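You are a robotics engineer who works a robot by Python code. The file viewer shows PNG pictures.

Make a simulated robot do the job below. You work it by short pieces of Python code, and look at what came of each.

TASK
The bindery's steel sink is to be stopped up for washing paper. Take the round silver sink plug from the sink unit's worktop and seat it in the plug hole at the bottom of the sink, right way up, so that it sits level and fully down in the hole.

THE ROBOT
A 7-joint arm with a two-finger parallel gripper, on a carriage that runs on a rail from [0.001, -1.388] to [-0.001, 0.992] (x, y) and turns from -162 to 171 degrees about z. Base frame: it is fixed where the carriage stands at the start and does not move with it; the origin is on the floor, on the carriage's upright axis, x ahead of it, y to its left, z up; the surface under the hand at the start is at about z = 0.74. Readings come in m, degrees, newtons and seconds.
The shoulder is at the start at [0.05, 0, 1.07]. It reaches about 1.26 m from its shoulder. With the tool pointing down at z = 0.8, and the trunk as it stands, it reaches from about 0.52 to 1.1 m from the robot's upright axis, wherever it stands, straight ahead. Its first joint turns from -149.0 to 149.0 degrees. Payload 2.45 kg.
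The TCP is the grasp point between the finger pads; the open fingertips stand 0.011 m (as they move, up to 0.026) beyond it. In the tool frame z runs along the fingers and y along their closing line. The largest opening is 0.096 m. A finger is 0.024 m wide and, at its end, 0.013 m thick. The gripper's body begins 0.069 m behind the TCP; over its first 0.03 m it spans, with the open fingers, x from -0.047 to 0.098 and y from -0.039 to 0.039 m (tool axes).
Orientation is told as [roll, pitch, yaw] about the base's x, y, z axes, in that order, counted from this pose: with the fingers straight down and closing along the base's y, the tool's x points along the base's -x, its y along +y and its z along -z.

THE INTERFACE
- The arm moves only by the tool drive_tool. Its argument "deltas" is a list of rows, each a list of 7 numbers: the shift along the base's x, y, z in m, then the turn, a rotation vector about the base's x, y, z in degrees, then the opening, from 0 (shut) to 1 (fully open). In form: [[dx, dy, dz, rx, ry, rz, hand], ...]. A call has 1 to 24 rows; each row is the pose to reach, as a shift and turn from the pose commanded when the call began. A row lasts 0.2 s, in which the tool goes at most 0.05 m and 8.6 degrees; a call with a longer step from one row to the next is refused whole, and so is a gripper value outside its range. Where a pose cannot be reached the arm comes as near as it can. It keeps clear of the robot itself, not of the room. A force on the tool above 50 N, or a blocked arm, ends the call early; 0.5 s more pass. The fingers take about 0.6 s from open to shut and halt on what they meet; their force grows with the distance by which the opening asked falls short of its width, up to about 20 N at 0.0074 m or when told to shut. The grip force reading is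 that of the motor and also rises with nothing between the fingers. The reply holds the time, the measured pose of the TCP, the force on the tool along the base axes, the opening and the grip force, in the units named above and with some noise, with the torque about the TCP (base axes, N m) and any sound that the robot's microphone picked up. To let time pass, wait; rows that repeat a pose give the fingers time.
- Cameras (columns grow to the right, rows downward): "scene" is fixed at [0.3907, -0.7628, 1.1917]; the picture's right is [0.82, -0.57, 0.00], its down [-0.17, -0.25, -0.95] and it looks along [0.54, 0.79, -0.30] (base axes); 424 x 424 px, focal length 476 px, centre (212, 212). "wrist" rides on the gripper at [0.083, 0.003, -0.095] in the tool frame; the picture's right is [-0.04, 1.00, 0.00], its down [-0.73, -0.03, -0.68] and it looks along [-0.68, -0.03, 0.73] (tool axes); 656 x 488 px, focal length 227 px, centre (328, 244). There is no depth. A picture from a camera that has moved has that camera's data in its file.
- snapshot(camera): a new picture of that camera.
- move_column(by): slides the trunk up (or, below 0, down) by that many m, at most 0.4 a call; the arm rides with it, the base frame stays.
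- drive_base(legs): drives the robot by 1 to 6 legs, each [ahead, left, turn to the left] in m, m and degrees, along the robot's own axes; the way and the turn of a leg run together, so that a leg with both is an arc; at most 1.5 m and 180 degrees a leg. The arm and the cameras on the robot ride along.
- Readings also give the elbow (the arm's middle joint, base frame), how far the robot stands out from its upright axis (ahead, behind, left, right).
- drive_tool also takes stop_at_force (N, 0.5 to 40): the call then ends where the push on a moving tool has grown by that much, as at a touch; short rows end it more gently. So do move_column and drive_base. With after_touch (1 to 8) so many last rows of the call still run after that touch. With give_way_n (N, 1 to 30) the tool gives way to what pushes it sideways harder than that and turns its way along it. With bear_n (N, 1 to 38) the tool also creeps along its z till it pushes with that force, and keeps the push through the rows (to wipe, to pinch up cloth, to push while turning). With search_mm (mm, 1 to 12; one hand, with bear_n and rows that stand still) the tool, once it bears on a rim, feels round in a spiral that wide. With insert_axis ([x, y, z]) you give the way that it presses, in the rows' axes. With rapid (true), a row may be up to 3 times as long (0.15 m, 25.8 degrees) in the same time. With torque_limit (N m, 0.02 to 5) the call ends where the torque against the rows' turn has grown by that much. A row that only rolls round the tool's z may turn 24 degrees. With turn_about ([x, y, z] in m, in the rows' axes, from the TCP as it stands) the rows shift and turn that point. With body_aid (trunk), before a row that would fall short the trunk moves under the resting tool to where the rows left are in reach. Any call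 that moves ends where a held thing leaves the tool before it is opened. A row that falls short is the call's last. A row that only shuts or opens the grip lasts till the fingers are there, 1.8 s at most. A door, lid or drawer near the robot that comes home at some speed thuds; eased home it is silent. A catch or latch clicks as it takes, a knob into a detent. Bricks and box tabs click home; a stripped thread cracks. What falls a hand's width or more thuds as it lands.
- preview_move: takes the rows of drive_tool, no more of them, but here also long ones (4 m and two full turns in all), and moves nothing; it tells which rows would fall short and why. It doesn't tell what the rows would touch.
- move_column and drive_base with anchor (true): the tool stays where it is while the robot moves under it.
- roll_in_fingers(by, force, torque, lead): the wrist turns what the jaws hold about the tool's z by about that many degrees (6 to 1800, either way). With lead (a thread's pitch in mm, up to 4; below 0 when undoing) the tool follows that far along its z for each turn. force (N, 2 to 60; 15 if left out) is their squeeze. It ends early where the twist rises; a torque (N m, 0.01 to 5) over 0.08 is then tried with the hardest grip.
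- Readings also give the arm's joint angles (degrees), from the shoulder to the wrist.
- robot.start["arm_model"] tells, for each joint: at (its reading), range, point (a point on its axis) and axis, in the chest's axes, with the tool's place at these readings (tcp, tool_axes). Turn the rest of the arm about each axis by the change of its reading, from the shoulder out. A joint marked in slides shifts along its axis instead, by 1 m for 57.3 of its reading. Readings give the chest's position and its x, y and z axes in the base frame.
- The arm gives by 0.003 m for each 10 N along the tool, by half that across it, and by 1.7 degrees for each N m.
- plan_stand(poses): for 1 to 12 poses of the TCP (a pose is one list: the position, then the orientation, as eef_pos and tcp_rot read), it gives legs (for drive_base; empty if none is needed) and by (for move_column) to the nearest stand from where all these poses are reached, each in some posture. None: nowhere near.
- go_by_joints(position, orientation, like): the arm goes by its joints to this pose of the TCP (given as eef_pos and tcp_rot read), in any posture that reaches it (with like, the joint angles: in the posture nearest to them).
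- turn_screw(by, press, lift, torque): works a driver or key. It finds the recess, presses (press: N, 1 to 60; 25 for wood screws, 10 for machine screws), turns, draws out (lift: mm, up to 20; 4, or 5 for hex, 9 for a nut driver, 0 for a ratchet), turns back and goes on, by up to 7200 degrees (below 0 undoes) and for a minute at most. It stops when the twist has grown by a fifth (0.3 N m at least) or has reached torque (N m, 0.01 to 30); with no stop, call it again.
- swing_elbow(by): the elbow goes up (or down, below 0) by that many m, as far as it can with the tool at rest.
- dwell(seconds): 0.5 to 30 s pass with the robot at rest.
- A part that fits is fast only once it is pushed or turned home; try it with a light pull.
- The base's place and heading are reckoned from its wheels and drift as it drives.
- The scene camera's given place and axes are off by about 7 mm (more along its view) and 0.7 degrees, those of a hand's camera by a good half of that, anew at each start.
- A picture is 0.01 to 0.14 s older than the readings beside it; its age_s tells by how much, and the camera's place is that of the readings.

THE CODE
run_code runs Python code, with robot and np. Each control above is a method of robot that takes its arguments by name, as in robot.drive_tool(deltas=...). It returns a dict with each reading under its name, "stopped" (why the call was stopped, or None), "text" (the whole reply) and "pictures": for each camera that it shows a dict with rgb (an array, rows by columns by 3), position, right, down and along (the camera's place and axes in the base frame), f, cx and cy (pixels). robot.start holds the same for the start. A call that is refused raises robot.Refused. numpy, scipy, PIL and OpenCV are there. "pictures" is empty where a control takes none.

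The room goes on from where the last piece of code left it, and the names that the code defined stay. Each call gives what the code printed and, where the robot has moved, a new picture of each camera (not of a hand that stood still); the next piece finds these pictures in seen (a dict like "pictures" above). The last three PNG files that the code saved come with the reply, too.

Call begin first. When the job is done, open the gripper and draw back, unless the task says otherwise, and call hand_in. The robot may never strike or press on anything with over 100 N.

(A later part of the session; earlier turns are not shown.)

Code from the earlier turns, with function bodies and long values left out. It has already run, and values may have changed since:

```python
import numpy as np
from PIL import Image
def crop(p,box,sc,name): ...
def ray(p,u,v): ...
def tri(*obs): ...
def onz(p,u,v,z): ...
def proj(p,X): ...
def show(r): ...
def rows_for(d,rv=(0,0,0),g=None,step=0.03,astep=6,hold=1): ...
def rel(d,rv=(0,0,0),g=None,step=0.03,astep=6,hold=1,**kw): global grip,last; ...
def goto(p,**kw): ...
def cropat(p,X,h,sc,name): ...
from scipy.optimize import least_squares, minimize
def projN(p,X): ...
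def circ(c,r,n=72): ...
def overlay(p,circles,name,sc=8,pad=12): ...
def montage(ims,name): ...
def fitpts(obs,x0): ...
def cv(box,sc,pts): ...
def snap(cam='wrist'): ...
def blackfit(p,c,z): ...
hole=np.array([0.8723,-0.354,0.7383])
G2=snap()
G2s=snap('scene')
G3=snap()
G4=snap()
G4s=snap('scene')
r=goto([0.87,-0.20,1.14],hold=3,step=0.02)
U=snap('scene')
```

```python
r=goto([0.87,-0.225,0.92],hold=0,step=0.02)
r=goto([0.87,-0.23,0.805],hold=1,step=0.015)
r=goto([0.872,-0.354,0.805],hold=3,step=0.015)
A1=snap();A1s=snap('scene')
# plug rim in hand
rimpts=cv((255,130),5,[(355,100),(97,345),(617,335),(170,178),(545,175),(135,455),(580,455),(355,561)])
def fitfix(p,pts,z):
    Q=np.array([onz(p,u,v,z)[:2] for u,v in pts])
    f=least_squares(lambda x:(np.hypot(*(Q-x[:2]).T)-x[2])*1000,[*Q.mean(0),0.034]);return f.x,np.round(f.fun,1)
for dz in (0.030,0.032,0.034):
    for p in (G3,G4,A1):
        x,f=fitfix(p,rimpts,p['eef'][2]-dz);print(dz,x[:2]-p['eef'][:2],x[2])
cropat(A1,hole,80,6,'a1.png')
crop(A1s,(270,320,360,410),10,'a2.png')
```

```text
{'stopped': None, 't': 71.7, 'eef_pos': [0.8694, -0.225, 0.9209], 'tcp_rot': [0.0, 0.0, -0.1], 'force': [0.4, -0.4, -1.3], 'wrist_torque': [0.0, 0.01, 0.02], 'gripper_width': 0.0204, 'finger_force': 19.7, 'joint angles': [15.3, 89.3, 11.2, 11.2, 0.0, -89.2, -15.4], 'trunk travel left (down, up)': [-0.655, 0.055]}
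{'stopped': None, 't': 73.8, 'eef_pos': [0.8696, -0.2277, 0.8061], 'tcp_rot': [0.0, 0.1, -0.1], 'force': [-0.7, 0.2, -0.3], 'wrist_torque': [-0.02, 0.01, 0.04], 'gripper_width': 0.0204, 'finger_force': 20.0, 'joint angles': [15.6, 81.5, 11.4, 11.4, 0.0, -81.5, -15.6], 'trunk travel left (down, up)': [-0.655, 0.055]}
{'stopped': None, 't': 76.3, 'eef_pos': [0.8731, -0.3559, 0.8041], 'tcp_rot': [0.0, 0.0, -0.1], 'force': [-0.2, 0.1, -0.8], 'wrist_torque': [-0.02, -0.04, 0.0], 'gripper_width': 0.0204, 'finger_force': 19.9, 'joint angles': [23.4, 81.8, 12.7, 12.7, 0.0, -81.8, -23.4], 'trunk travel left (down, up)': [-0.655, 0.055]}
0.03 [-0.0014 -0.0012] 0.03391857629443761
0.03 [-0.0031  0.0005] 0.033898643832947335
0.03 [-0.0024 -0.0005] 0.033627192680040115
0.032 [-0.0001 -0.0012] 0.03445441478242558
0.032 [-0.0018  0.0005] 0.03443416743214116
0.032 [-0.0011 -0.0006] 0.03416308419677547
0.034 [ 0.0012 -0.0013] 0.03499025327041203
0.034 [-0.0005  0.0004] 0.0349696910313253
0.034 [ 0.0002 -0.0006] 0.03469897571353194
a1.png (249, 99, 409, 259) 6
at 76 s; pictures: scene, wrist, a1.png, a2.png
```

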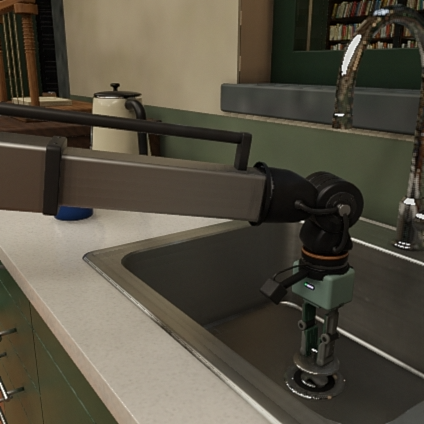

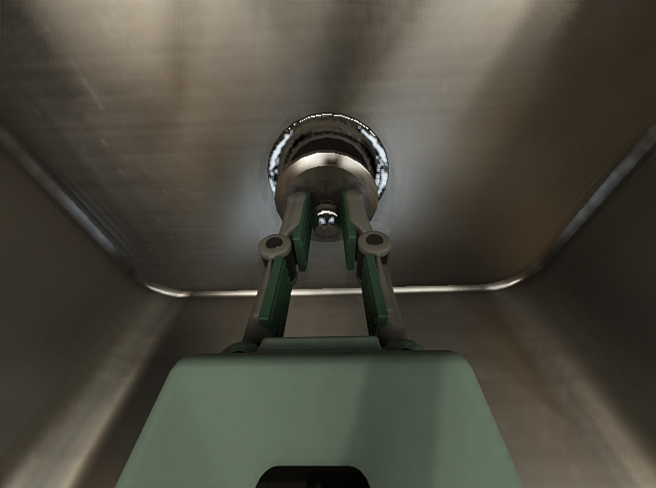

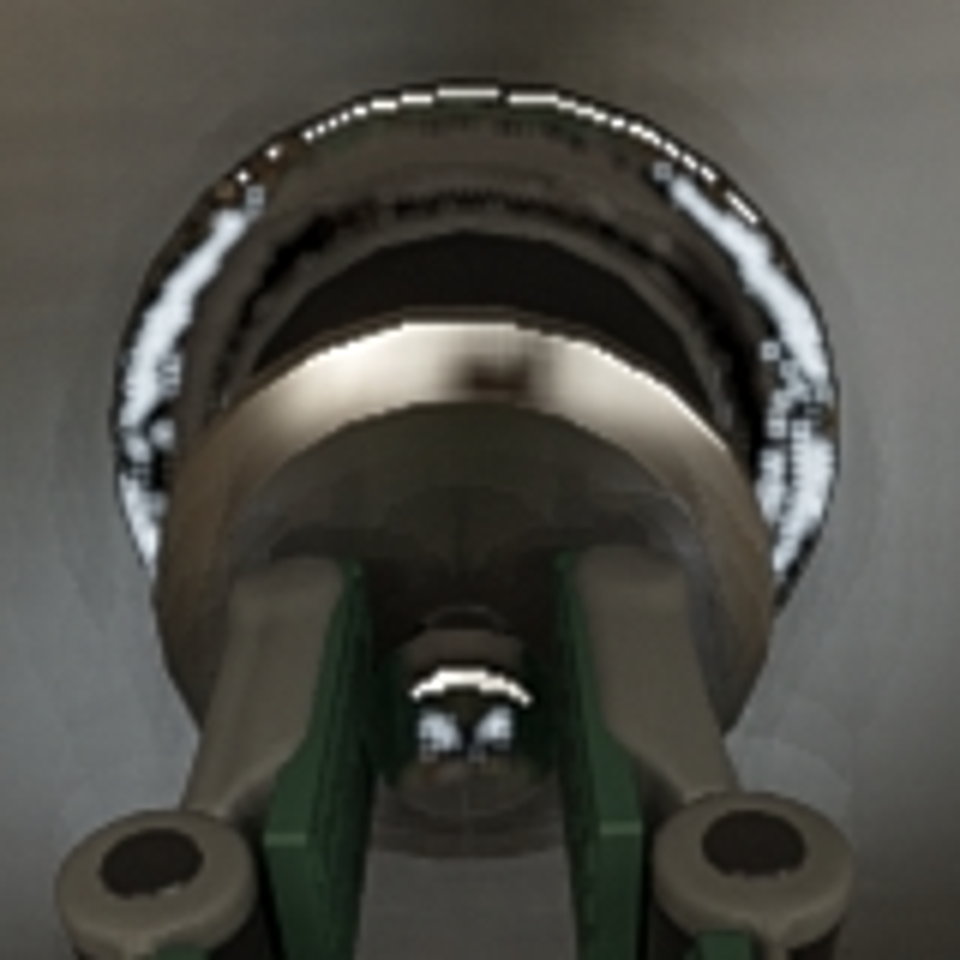

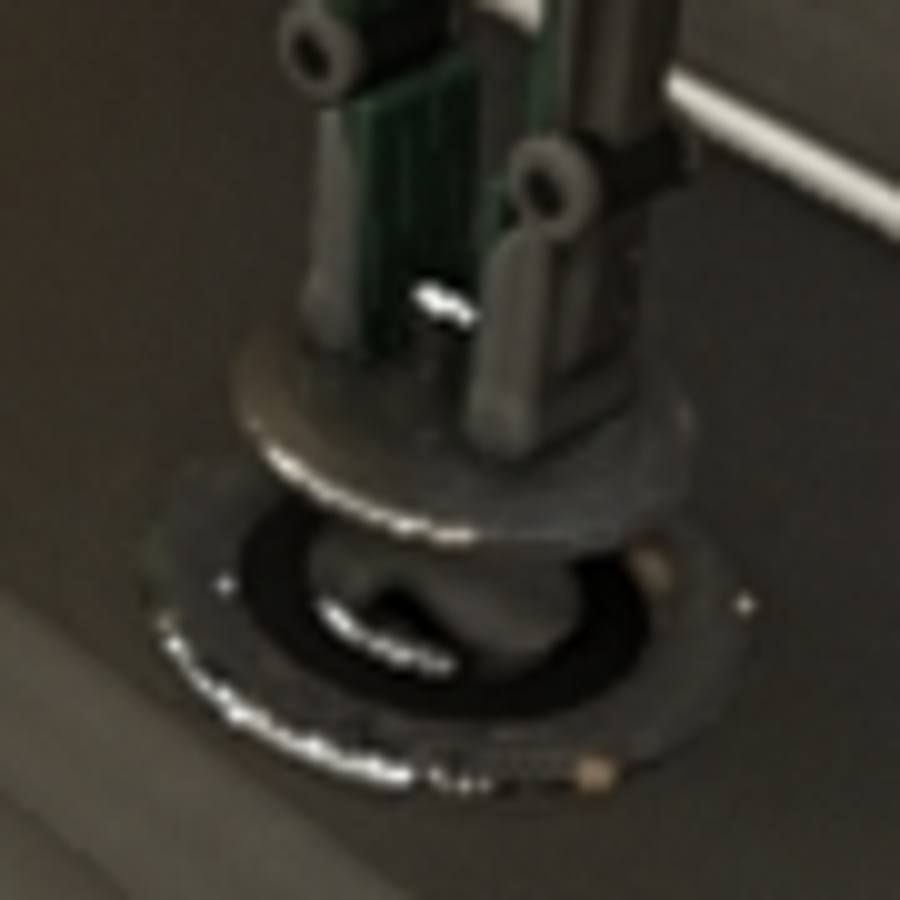

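```python
def meanpos(n=5):
    E=[]
    for i in range(n):
        r=robot.dwell(seconds=0.5);E.append(r['eef_pos']+r['force'])
    E=np.array(E);print('mean',E.mean(0),'sd',E.std(0));return E.mean(0)
m=meanpos()
tgt=np.array([0.8728,-0.354,0.781])
r=rel(tgt-m[:3],hold=3,step=0.005,stop_at_force=4)
m=meanpos()
A2=snap();A2s=snap('scene')
cropat(A2,hole,85,6,'a3.png')
crop(A2s,(270,330,360,420),10,'a4.png')
```

```text
mean [ 0.8732 -0.3557  0.804   0.04    0.3    -0.1   ] sd [0.     0.     0.     0.4841 0.4195 0.5177]
{'stopped': None, 't': 80.6, 'eef_pos': [0.8722, -0.3533, 0.7816], 'tcp_rot': [0.0, 0.0, -0.1], 'force': [-0.6, 0.1, -0.4], 'wrist_torque': [-0.01, 0.01, 0.01], 'gripper_width': 0.0204, 'finger_force': 19.7, 'joint angles': [23.3, 80.4, 12.8, 12.8, 0.0, -80.3, -23.3], 'trunk travel left (down, up)': [-0.655, 0.055]}
mean [ 0.8722 -0.3534  0.7817  0.16    0.04    0.08  ] sd [0.     0.     0.     0.2939 0.4543 0.2786]
a3.png (242, 109, 412, 279) 6
at 83 s; pictures: scene, wrist, a3.png, a4.png
```

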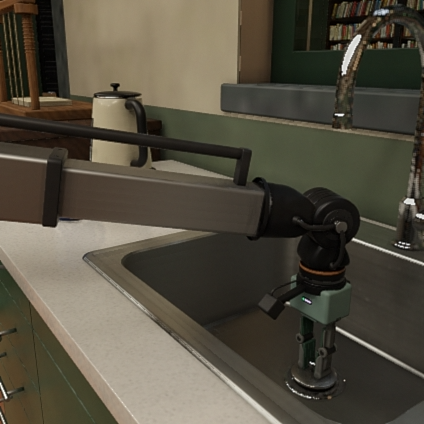

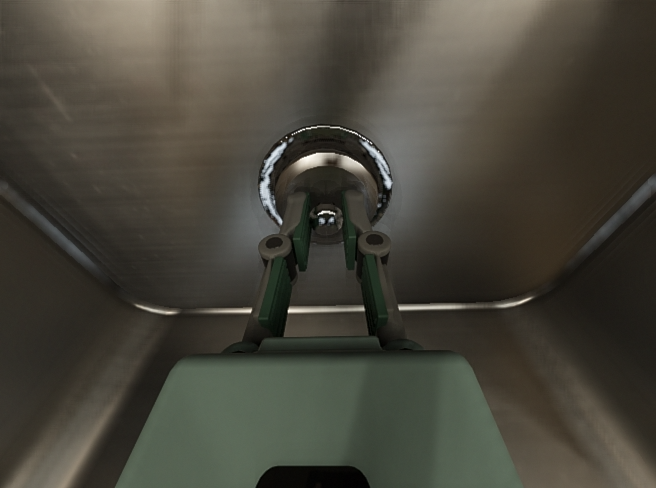

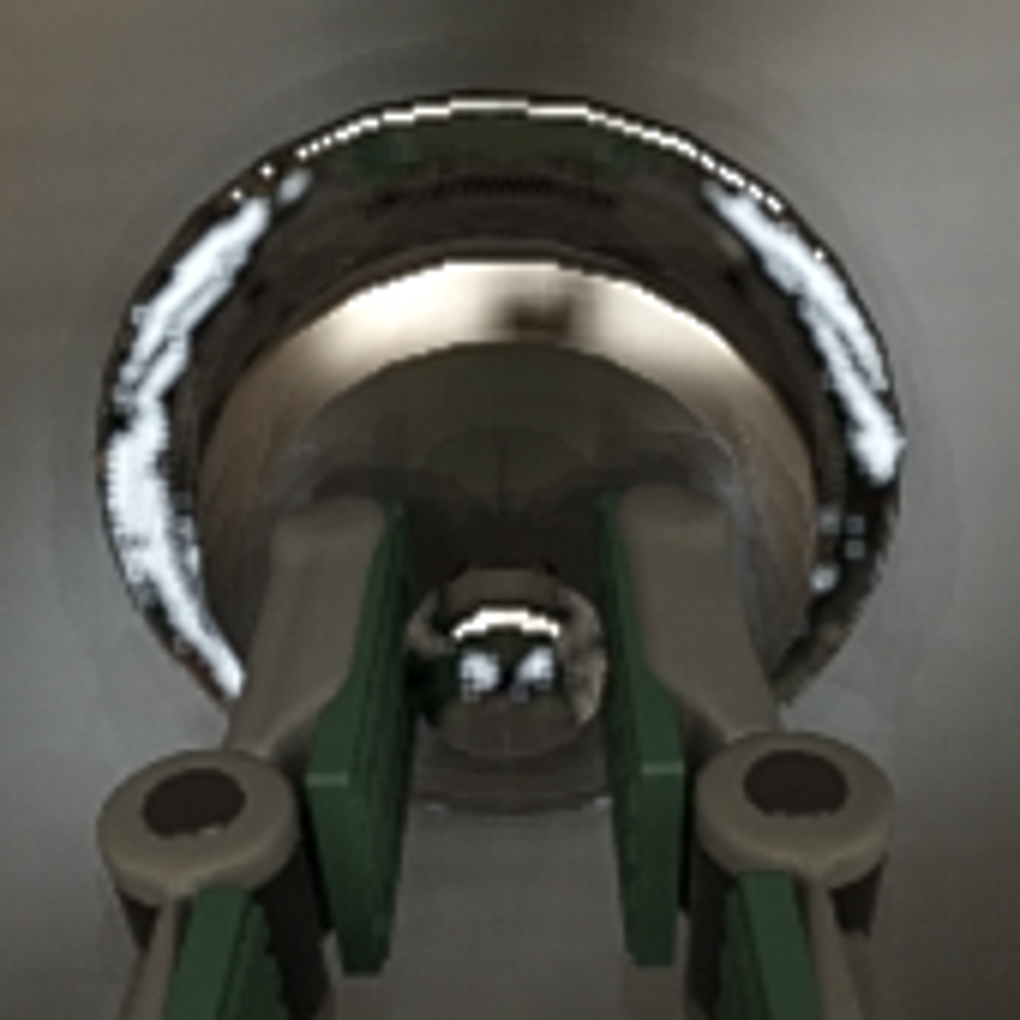

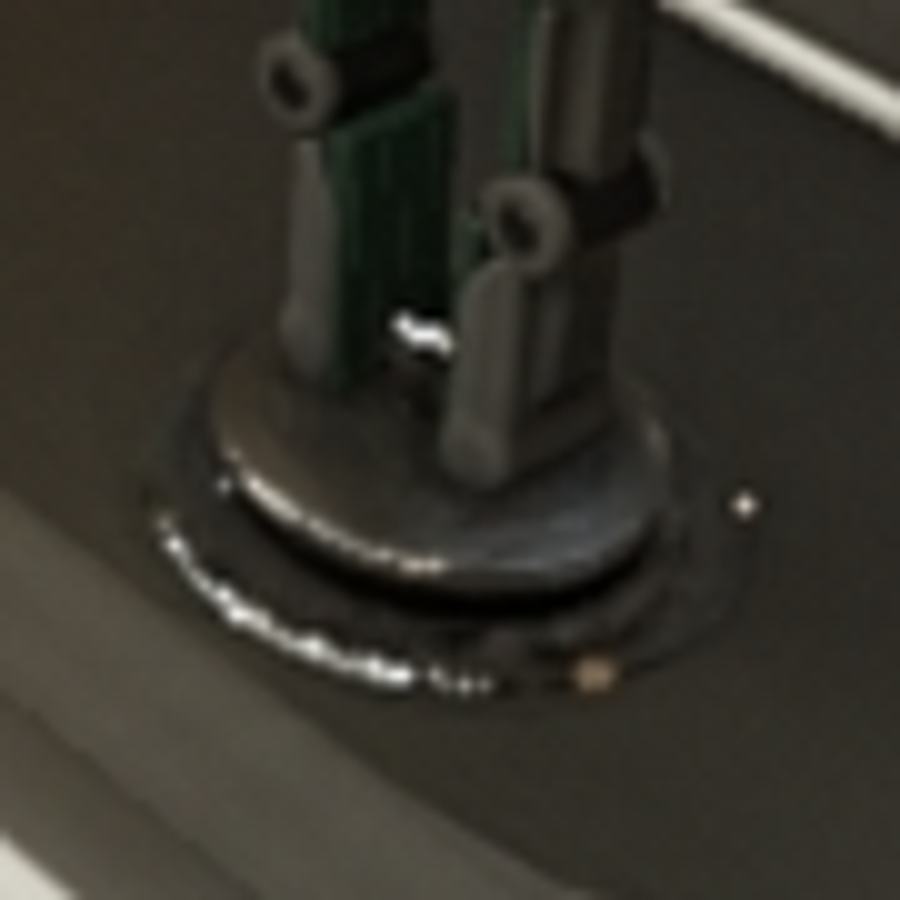

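```python
fl=cv((242,109),6,[(500,90),(96,470),(906,465),(235,185),(790,200),(160,650),(835,660),(135,305),(870,320)])
xf,f=fitfix(A2,fl,0.7385);print(xf,f)
xp,f=fitfix(A2,rimpts,A2['eef'][2]-0.032);print(xp,f)
d=xf[:2]-xp[:2];print('corr',d)
d=np.clip(d,-0.002,0.002)
r=rel([d[0],d[1],0],hold=2)
r=rel([0,0,-0.018],hold=1,step=0.001,stop_at_force=3);print(r['text'])
m=meanpos(3)
A3=snap();A3s=snap('scene')
cropat(A3,hole,85,6,'a5.png')
crop(A3s,(270,330,360,420),10,'a6.png')
```

```text
[ 0.8736 -0.3554  0.0462] [ 0.4  0.1  0.1 -0.3  0.3  0.2 -0.1 -0.3 -0.4]
[ 0.8721 -0.3546  0.0342] [ 0.7 -0.3 -0.4 -0.4 -0.   0.2  0.   0.2]
corr [ 0.0015 -0.0008]
{'stopped': None, 't': 84.0, 'eef_pos': [0.8736, -0.3546, 0.7815], 'tcp_rot': [0.0, 0.0, -0.1], 'force': [-0.1, 0.2, -0.2], 'wrist_torque': [-0.03, 0.03, 0.03], 'gripper_width': 0.0204, 'finger_force': 20.0, 'joint angles': [23.3, 80.5, 12.9, 12.9, 0.0, -80.4, -23.3], 'trunk travel left (down, up)': [-0.655, 0.055]}
{'stopped': "stopped in row 11: the force on the tool changed by as much as was asked; the commanded pose now lies on the row's line, as far along as the tool got", 't': 86.7, 'eef_pos': [0.8725, -0.3533, 0.7736], 'tcp_rot': [0.0, 0.0, -0.1], 'force': [0.6, 0.7, -0.1], 'wrist_torque': [0.02, -0.02, 0.01], 'gripper_width': 0.0204, 'finger_force': 20.0, 'joint angles': [23.3, 80.0, 12.9, 12.9, 0.0, -79.9, -23.3], 'trunk travel left (down, up)': [-0.654, 0.056]}
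t: 86.7
eef_pos: [0.8725, -0.3533, 0.7736]
tcp_rot: [0.0, 0.0, -0.1]
force: [0.6, 0.7, -0.1]
wrist_torque: [0.02, -0.02, 0.01]
gripper_width: 0.0204
finger_force: 20.0
joint angles: [23.3, 80.0, 12.9, 12.9, 0.0, -79.9, -23.3]
elbow: [0.7808, -0.3158, 1.0077]
joints allow a turn about the tool's z of: [190.0, -140.0]
trunk travel left (down, up): [-0.654, 0.056]
robot x, y, heading: [-0.0035, -0.0015, 0.2]
stands out: [0.922, 0.267, 1.202, 1.599]
chest position: [-0.0004, -0.0005, 1.1487]
chest axes: [[1.0, 0.0, 0.0], [0.0, 1.0, 0.0], [0.0, 0.0, 1.0]]
stopped in row 11: the force on the tool changed by as much as was asked; the commanded pose now lies on the row's line, as far along as the tool got
mean [ 0.8725 -0.3533  0.7736  0.2333 -0.2333  0.0667] sd [0.     0.     0.     0.3399 0.3399 0.411 ]
a5.png (243, 115, 413, 285) 6
at 88 s; pictures: scene, wrist, a5.png, a6.png
```

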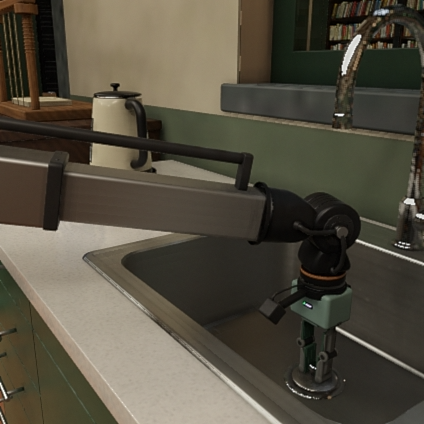

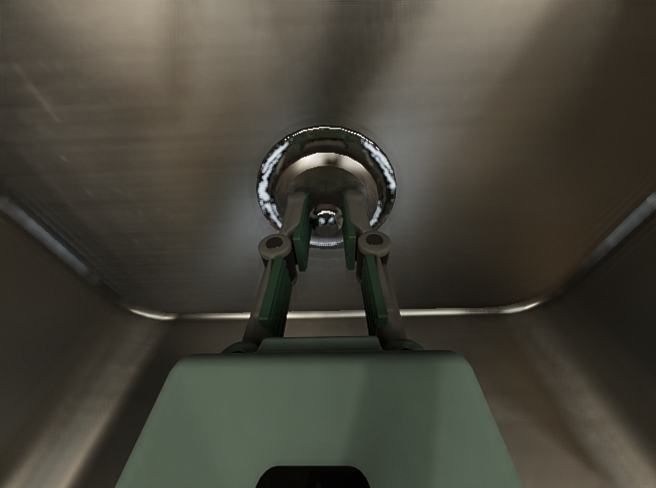

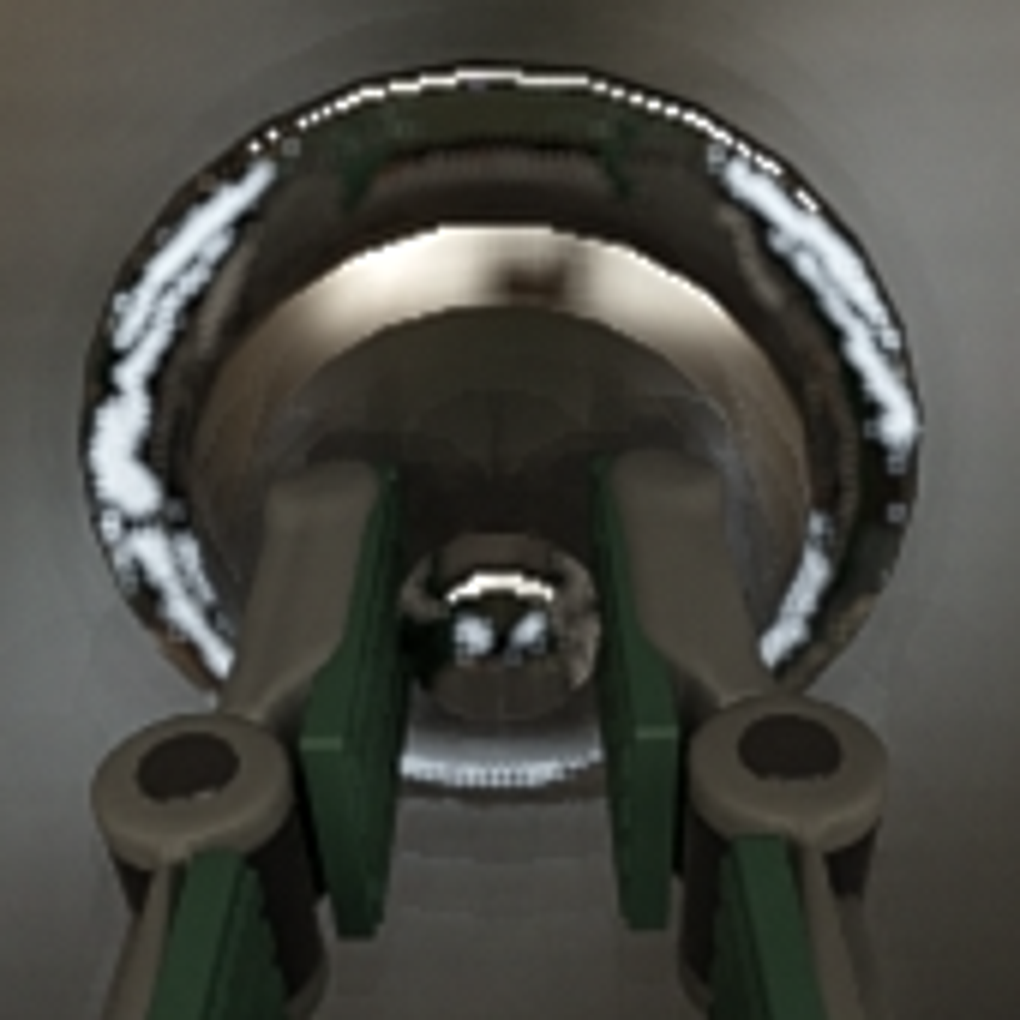

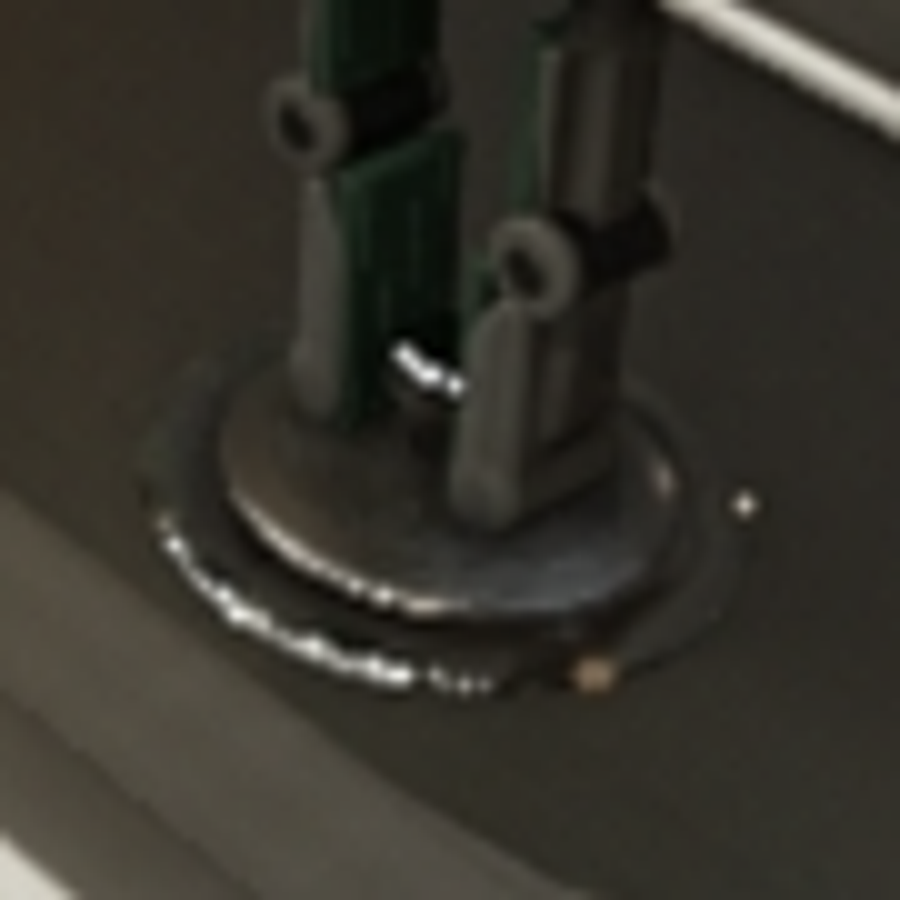

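```python
for i in range(4):
    r=rel([0,0,-0.001],hold=3)
    if r['force'][2]>9: break
A4=snap();A4s=snap('scene')
cropat(A4,hole,85,6,'a7.png')
crop(A4s,(270,330,360,420),10,'a8.png')
```

```text
{'stopped': None, 't': 89.1, 'eef_pos': [0.8728, -0.3535, 0.7736], 'tcp_rot': [0.0, 0.1, -0.1], 'force': [-2.6, 0.8, 1.9], 'wrist_torque': [0.01, 0.03, 0.0], 'gripper_width': 0.0204, 'finger_force': 20.5, 'joint angles': [23.3, 80.0, 12.9, 12.9, 0.0, -79.9, -23.3], 'trunk travel left (down, up)': [-0.654, 0.056]}
{'stopped': None, 't': 90.0, 'eef_pos': [0.8729, -0.3536, 0.7735], 'tcp_rot': [0.0, 0.0, -0.1], 'force': [-0.8, -0.4, 4.0], 'wrist_torque': [-0.01, 0.02, 0.01], 'gripper_width': 0.0204, 'finger_force': 19.6, 'joint angles': [23.3, 80.0, 12.9, 12.9, 0.0, -79.9, -23.3], 'trunk travel left (down, up)': [-0.654, 0.056]}
{'stopped': None, 't': 90.9, 'eef_pos': [0.8729, -0.3536, 0.7735], 'tcp_rot': [0.0, 0.0, -0.1], 'force': [-0.5, 0.9, 6.6], 'wrist_torque': [0.03, 0.04, -0.05], 'gripper_width': 0.0204, 'finger_force': 19.4, 'joint angles': [23.3, 79.9, 12.9, 12.9, 0.0, -79.9, -23.3], 'trunk travel left (down, up)': [-0.654, 0.056]}
{'stopped': None, 't': 91.8, 'eef_pos': [0.8729, -0.3536, 0.7735], 'tcp_rot': [0.0, 0.0, -0.1], 'force': [-1.0, -0.5, 9.5], 'wrist_torque': [0.05, 0.02, 0.0], 'gripper_width': 0.0204, 'finger_force': 20.2, 'joint angles': [23.3, 79.9, 12.9, 12.9, 0.0, -79.8, -23.4], 'trunk travel left (down, up)': [-0.654, 0.056]}
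a7.png (243, 115, 413, 285) 6
at 92 s; pictures: scene, wrist, a7.png, a8.png
```

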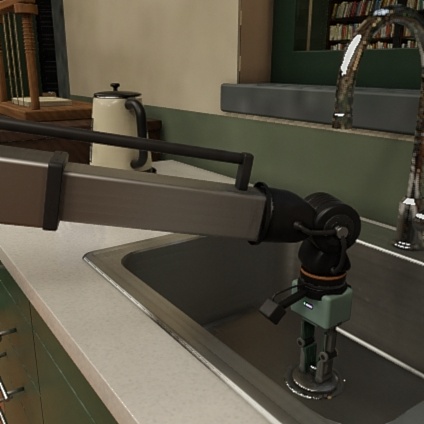

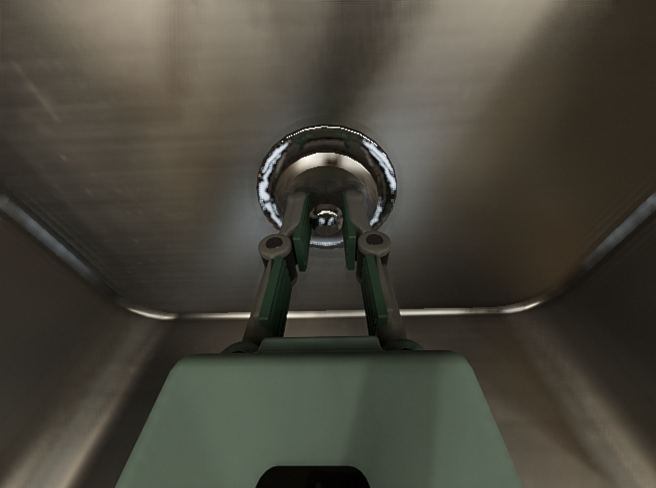

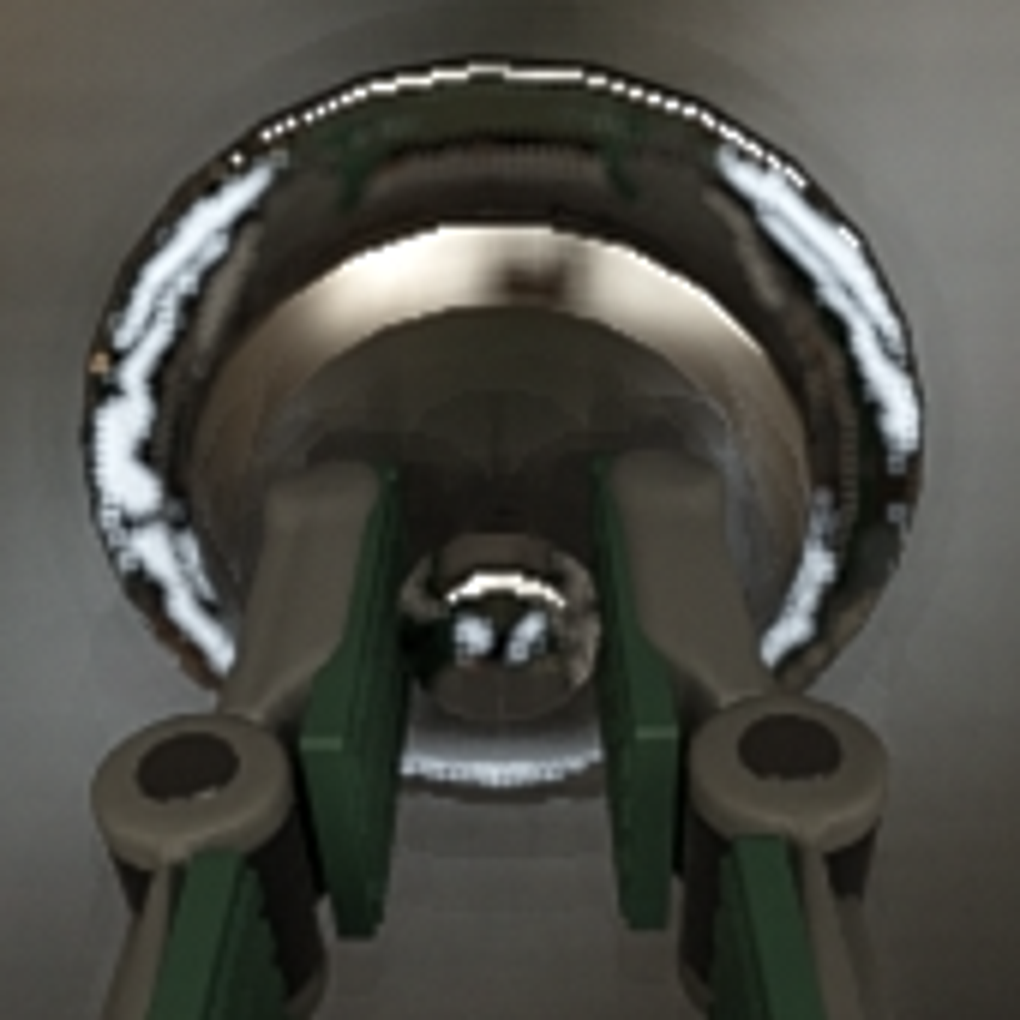

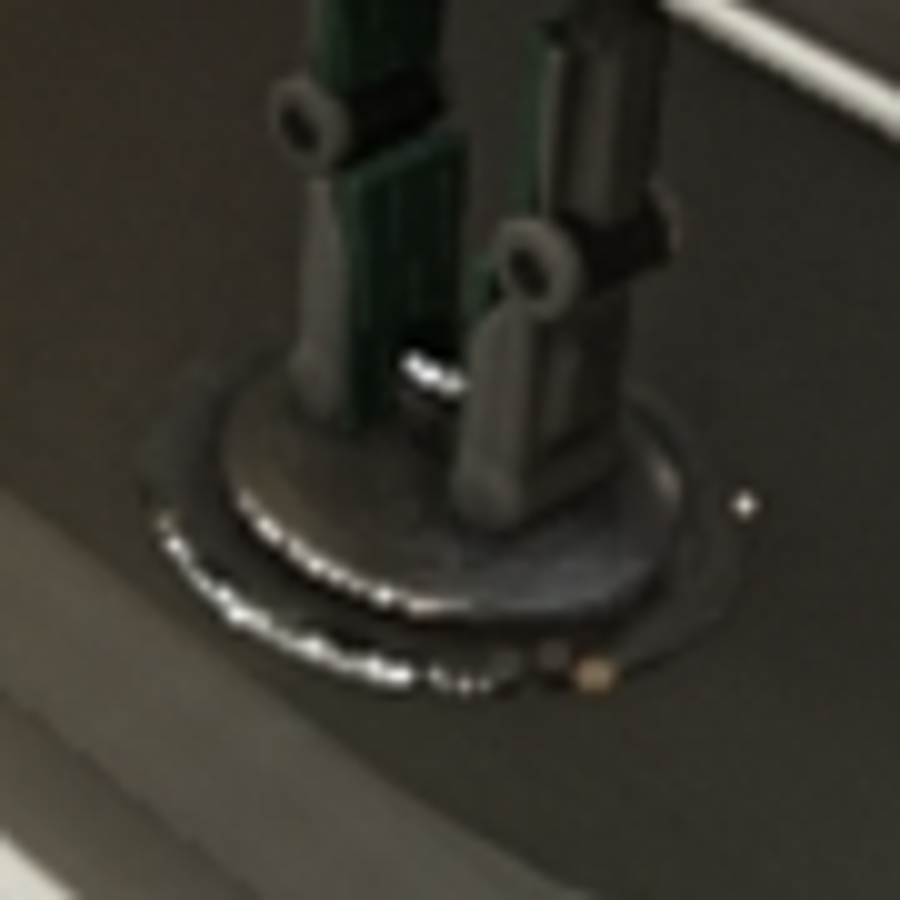

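```python
r=rel([0,0,0.003],hold=3,step=0.001)
r=robot.drive_tool(deltas=[[0,0,0,0,0,0,g] for g in (0.12,0.18,0.24,0.3,0.36,0.42,0.42)]);grip=0.42;last=r;show(r)
r=rel([0,0,0.032],hold=1,step=0.008)
r=rel([0,0,0],g=0.9,hold=4)
B1=snap();B1s=snap('scene')
cropat(B1,hole,75,7,'b1.png')
crop(B1s,(270,330,360,420),10,'b2.png')
```

```text
{'stopped': None, 't': 93.1, 'eef_pos': [0.8729, -0.3537, 0.7735], 'tcp_rot': [0.0, 0.0, -0.1], 'force': [0.1, 0.0, 2.8], 'wrist_torque': [-0.01, 0.0, 0.02], 'gripper_width': 0.0204, 'finger_force': 20.3, 'joint angles': [23.3, 80.0, 12.9, 12.9, 0.0, -79.9, -23.4], 'trunk travel left (down, up)': [-0.654, 0.056]}
{'stopped': None, 't': 95.3, 'eef_pos': [0.8738, -0.3554, 0.7734], 'tcp_rot': [0.0, 0.0, -0.1], 'force': [-0.3, -0.3, 0.0], 'wrist_torque': [-0.01, -0.02, -0.02], 'gripper_width': 0.0406, 'finger_force': 0.0, 'joint angles': [23.3, 79.9, 12.9, 12.9, 0.0, -79.8, -23.4], 'trunk travel left (down, up)': [-0.654, 0.056]}
{'stopped': None, 't': 96.6, 'eef_pos': [0.8744, -0.3546, 0.8055], 'tcp_rot': [0.0, 0.0, -0.1], 'force': [-0.3, 0.3, 0.9], 'wrist_torque': [-0.01, -0.02, 0.02], 'gripper_width': 0.0406, 'finger_force': 0.1, 'joint angles': [23.3, 81.9, 12.8, 12.8, 0.0, -81.8, -23.3], 'trunk travel left (down, up)': [-0.654, 0.056]}
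{'stopped': None, 't': 98.4, 'eef_pos': [0.8743, -0.3547, 0.8057], 'tcp_rot': [0.0, 0.0, -0.1], 'force': [0.5, 0.1, 0.2], 'wrist_torque': [-0.01, -0.04, 0.02], 'gripper_width': 0.0869, 'finger_force': 0.1, 'joint angles': [23.3, 81.9, 12.8, 12.8, 0.0, -81.8, -23.3], 'trunk travel left (down, up)': [-0.654, 0.056]}
b1.png (252, 102, 402, 252) 7
at 98 s; pictures: scene, wrist, b1.png, b2.png
```

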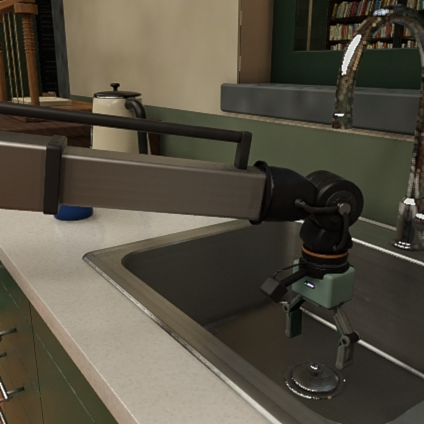

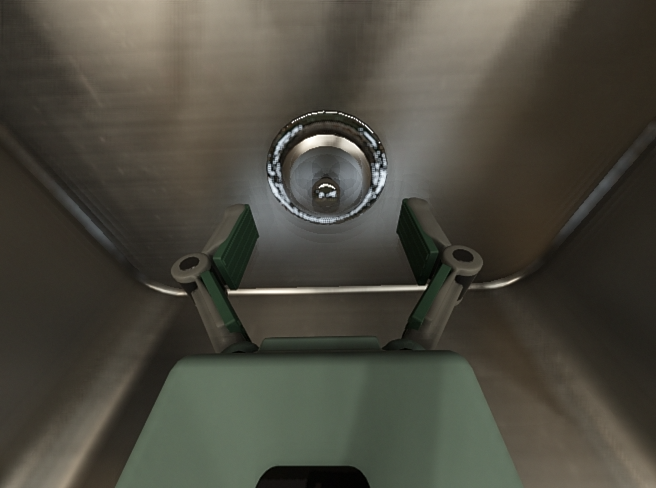

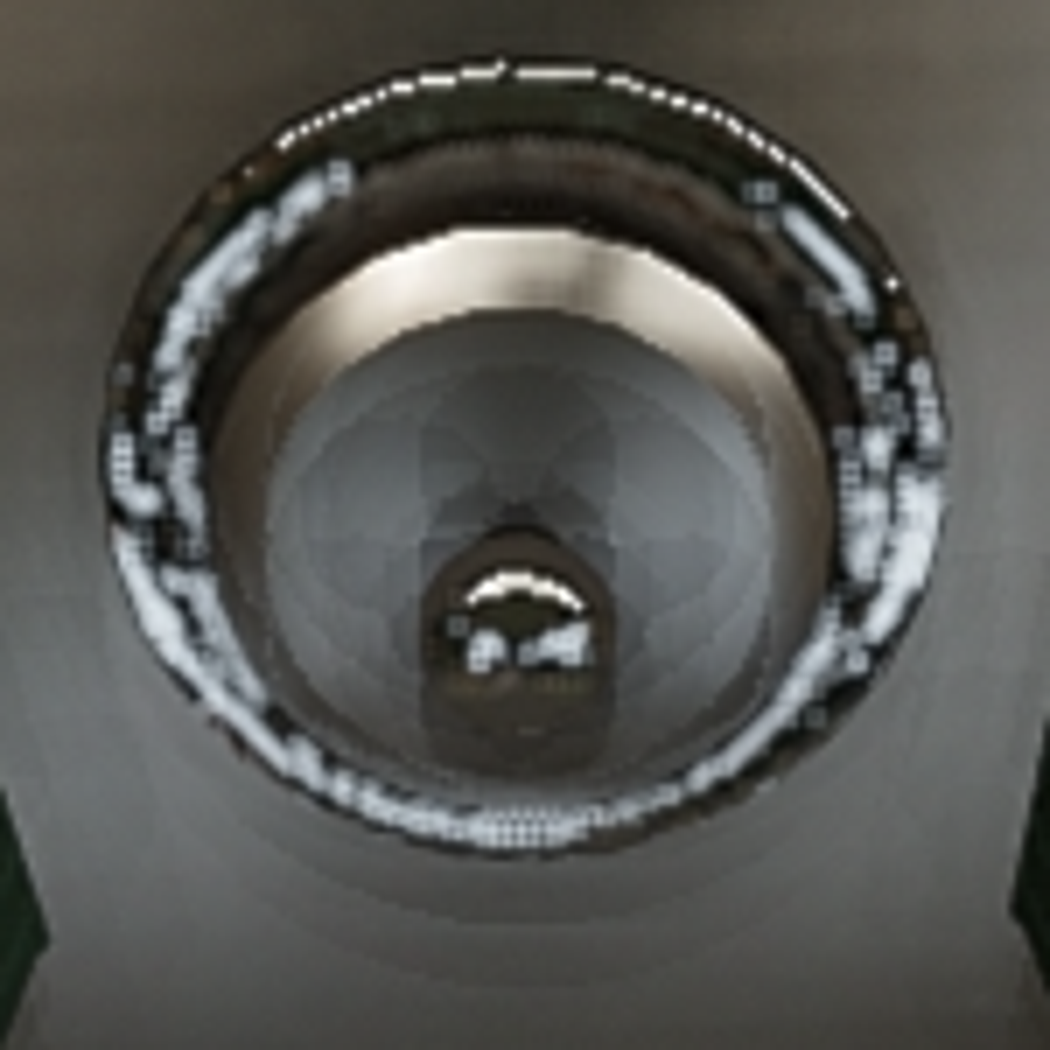

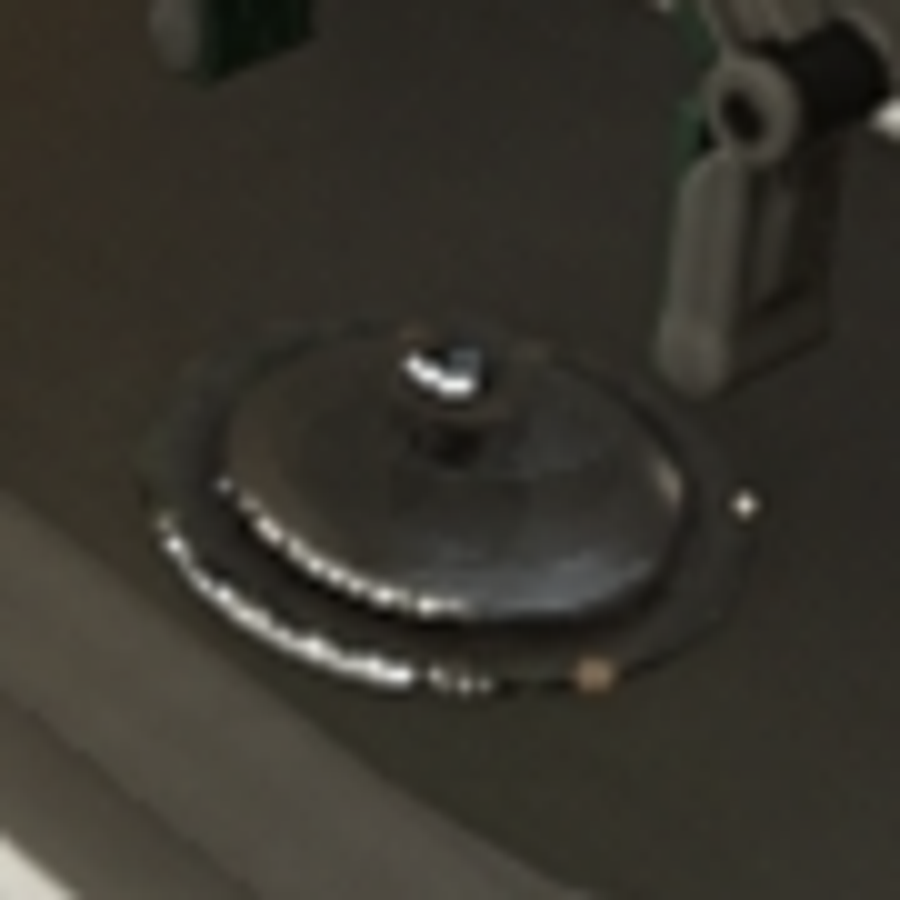

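```python
rel([0,0,0],[0,0,90],hold=3,astep=7); B2=snap()
rel([0,0,0],[0,0,-90],hold=0,astep=7)
rel([0,0,0],[0,0,-90],hold=3,astep=7); B3=snap()
rel([0,0,0],[0,0,90],hold=2,astep=7)
cropat(B2,hole,75,7,'b3.png');cropat(B3,hole,75,7,'b4.png')
r=goto([0.872,-0.23,0.805],hold=3,step=0.02); B4=snap()
cropat(B4,hole,75,7,'b5.png')
```

```text
{'stopped': None, 't': 101.7, 'eef_pos': [0.8731, -0.3551, 0.8062], 'tcp_rot': [0.1, -0.1, 90.2], 'force': [0.7, 0.1, 0.0], 'wrist_torque': [-0.01, -0.01, 0.01], 'gripper_width': 0.0869, 'finger_force': 0.1, 'joint angles': [23.4, 81.9, 12.8, 12.8, 0.1, -82.0, -113.5], 'trunk travel left (down, up)': [-0.654, 0.056]}
{'stopped': None, 't': 104.9, 'eef_pos': [0.8734, -0.3552, 0.8057], 'tcp_rot': [0.0, -0.1, -0.2], 'force': [0.3, 1.1, 0.6], 'wrist_torque': [-0.02, 0.0, -0.01], 'gripper_width': 0.0869, 'finger_force': 0.0, 'joint angles': [23.3, 81.9, 12.8, 12.8, 0.0, -81.8, -23.2], 'trunk travel left (down, up)': [-0.654, 0.056]}
{'stopped': None, 't': 108.1, 'eef_pos': [0.873, -0.355, 0.8055], 'tcp_rot': [-0.1, -0.1, -90.0], 'force': [0.2, 0.0, 0.0], 'wrist_torque': [-0.02, -0.01, 0.02], 'gripper_width': 0.0869, 'finger_force': 0.1, 'joint angles': [23.3, 81.9, 12.8, 12.8, -0.2, -82.0, 66.9], 'trunk travel left (down, up)': [-0.654, 0.056]}
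{'stopped': None, 't': 111.3, 'eef_pos': [0.8736, -0.3556, 0.8056], 'tcp_rot': [-0.1, -0.1, -0.1], 'force': [-0.2, 0.4, -0.3], 'wrist_torque': [0.02, -0.01, 0.01], 'gripper_width': 0.0869, 'finger_force': 0.1, 'joint angles': [23.3, 81.9, 12.8, 12.8, 0.0, -81.8, -23.4], 'trunk travel left (down, up)': [-0.654, 0.056]}
b3.png (254, 106, 404, 256) 7
b4.png (250, 104, 400, 254) 7
{'stopped': None, 't': 113.3, 'eef_pos': [0.8733, -0.2315, 0.8056], 'tcp_rot': [-0.1, -0.1, -0.1], 'force': [0.6, 0.1, -0.3], 'wrist_torque': [-0.02, 0.01, -0.02], 'gripper_width': 0.0869, 'finger_force': 0.1, 'joint angles': [15.7, 81.5, 11.5, 11.5, -0.1, -81.4, -15.6], 'trunk travel left (down, up)': [-0.654, 0.056]}
b5.png (97, 109, 247, 259) 7
at 113 s; pictures: scene, wrist, b3.png, b4.png, b5.png
```

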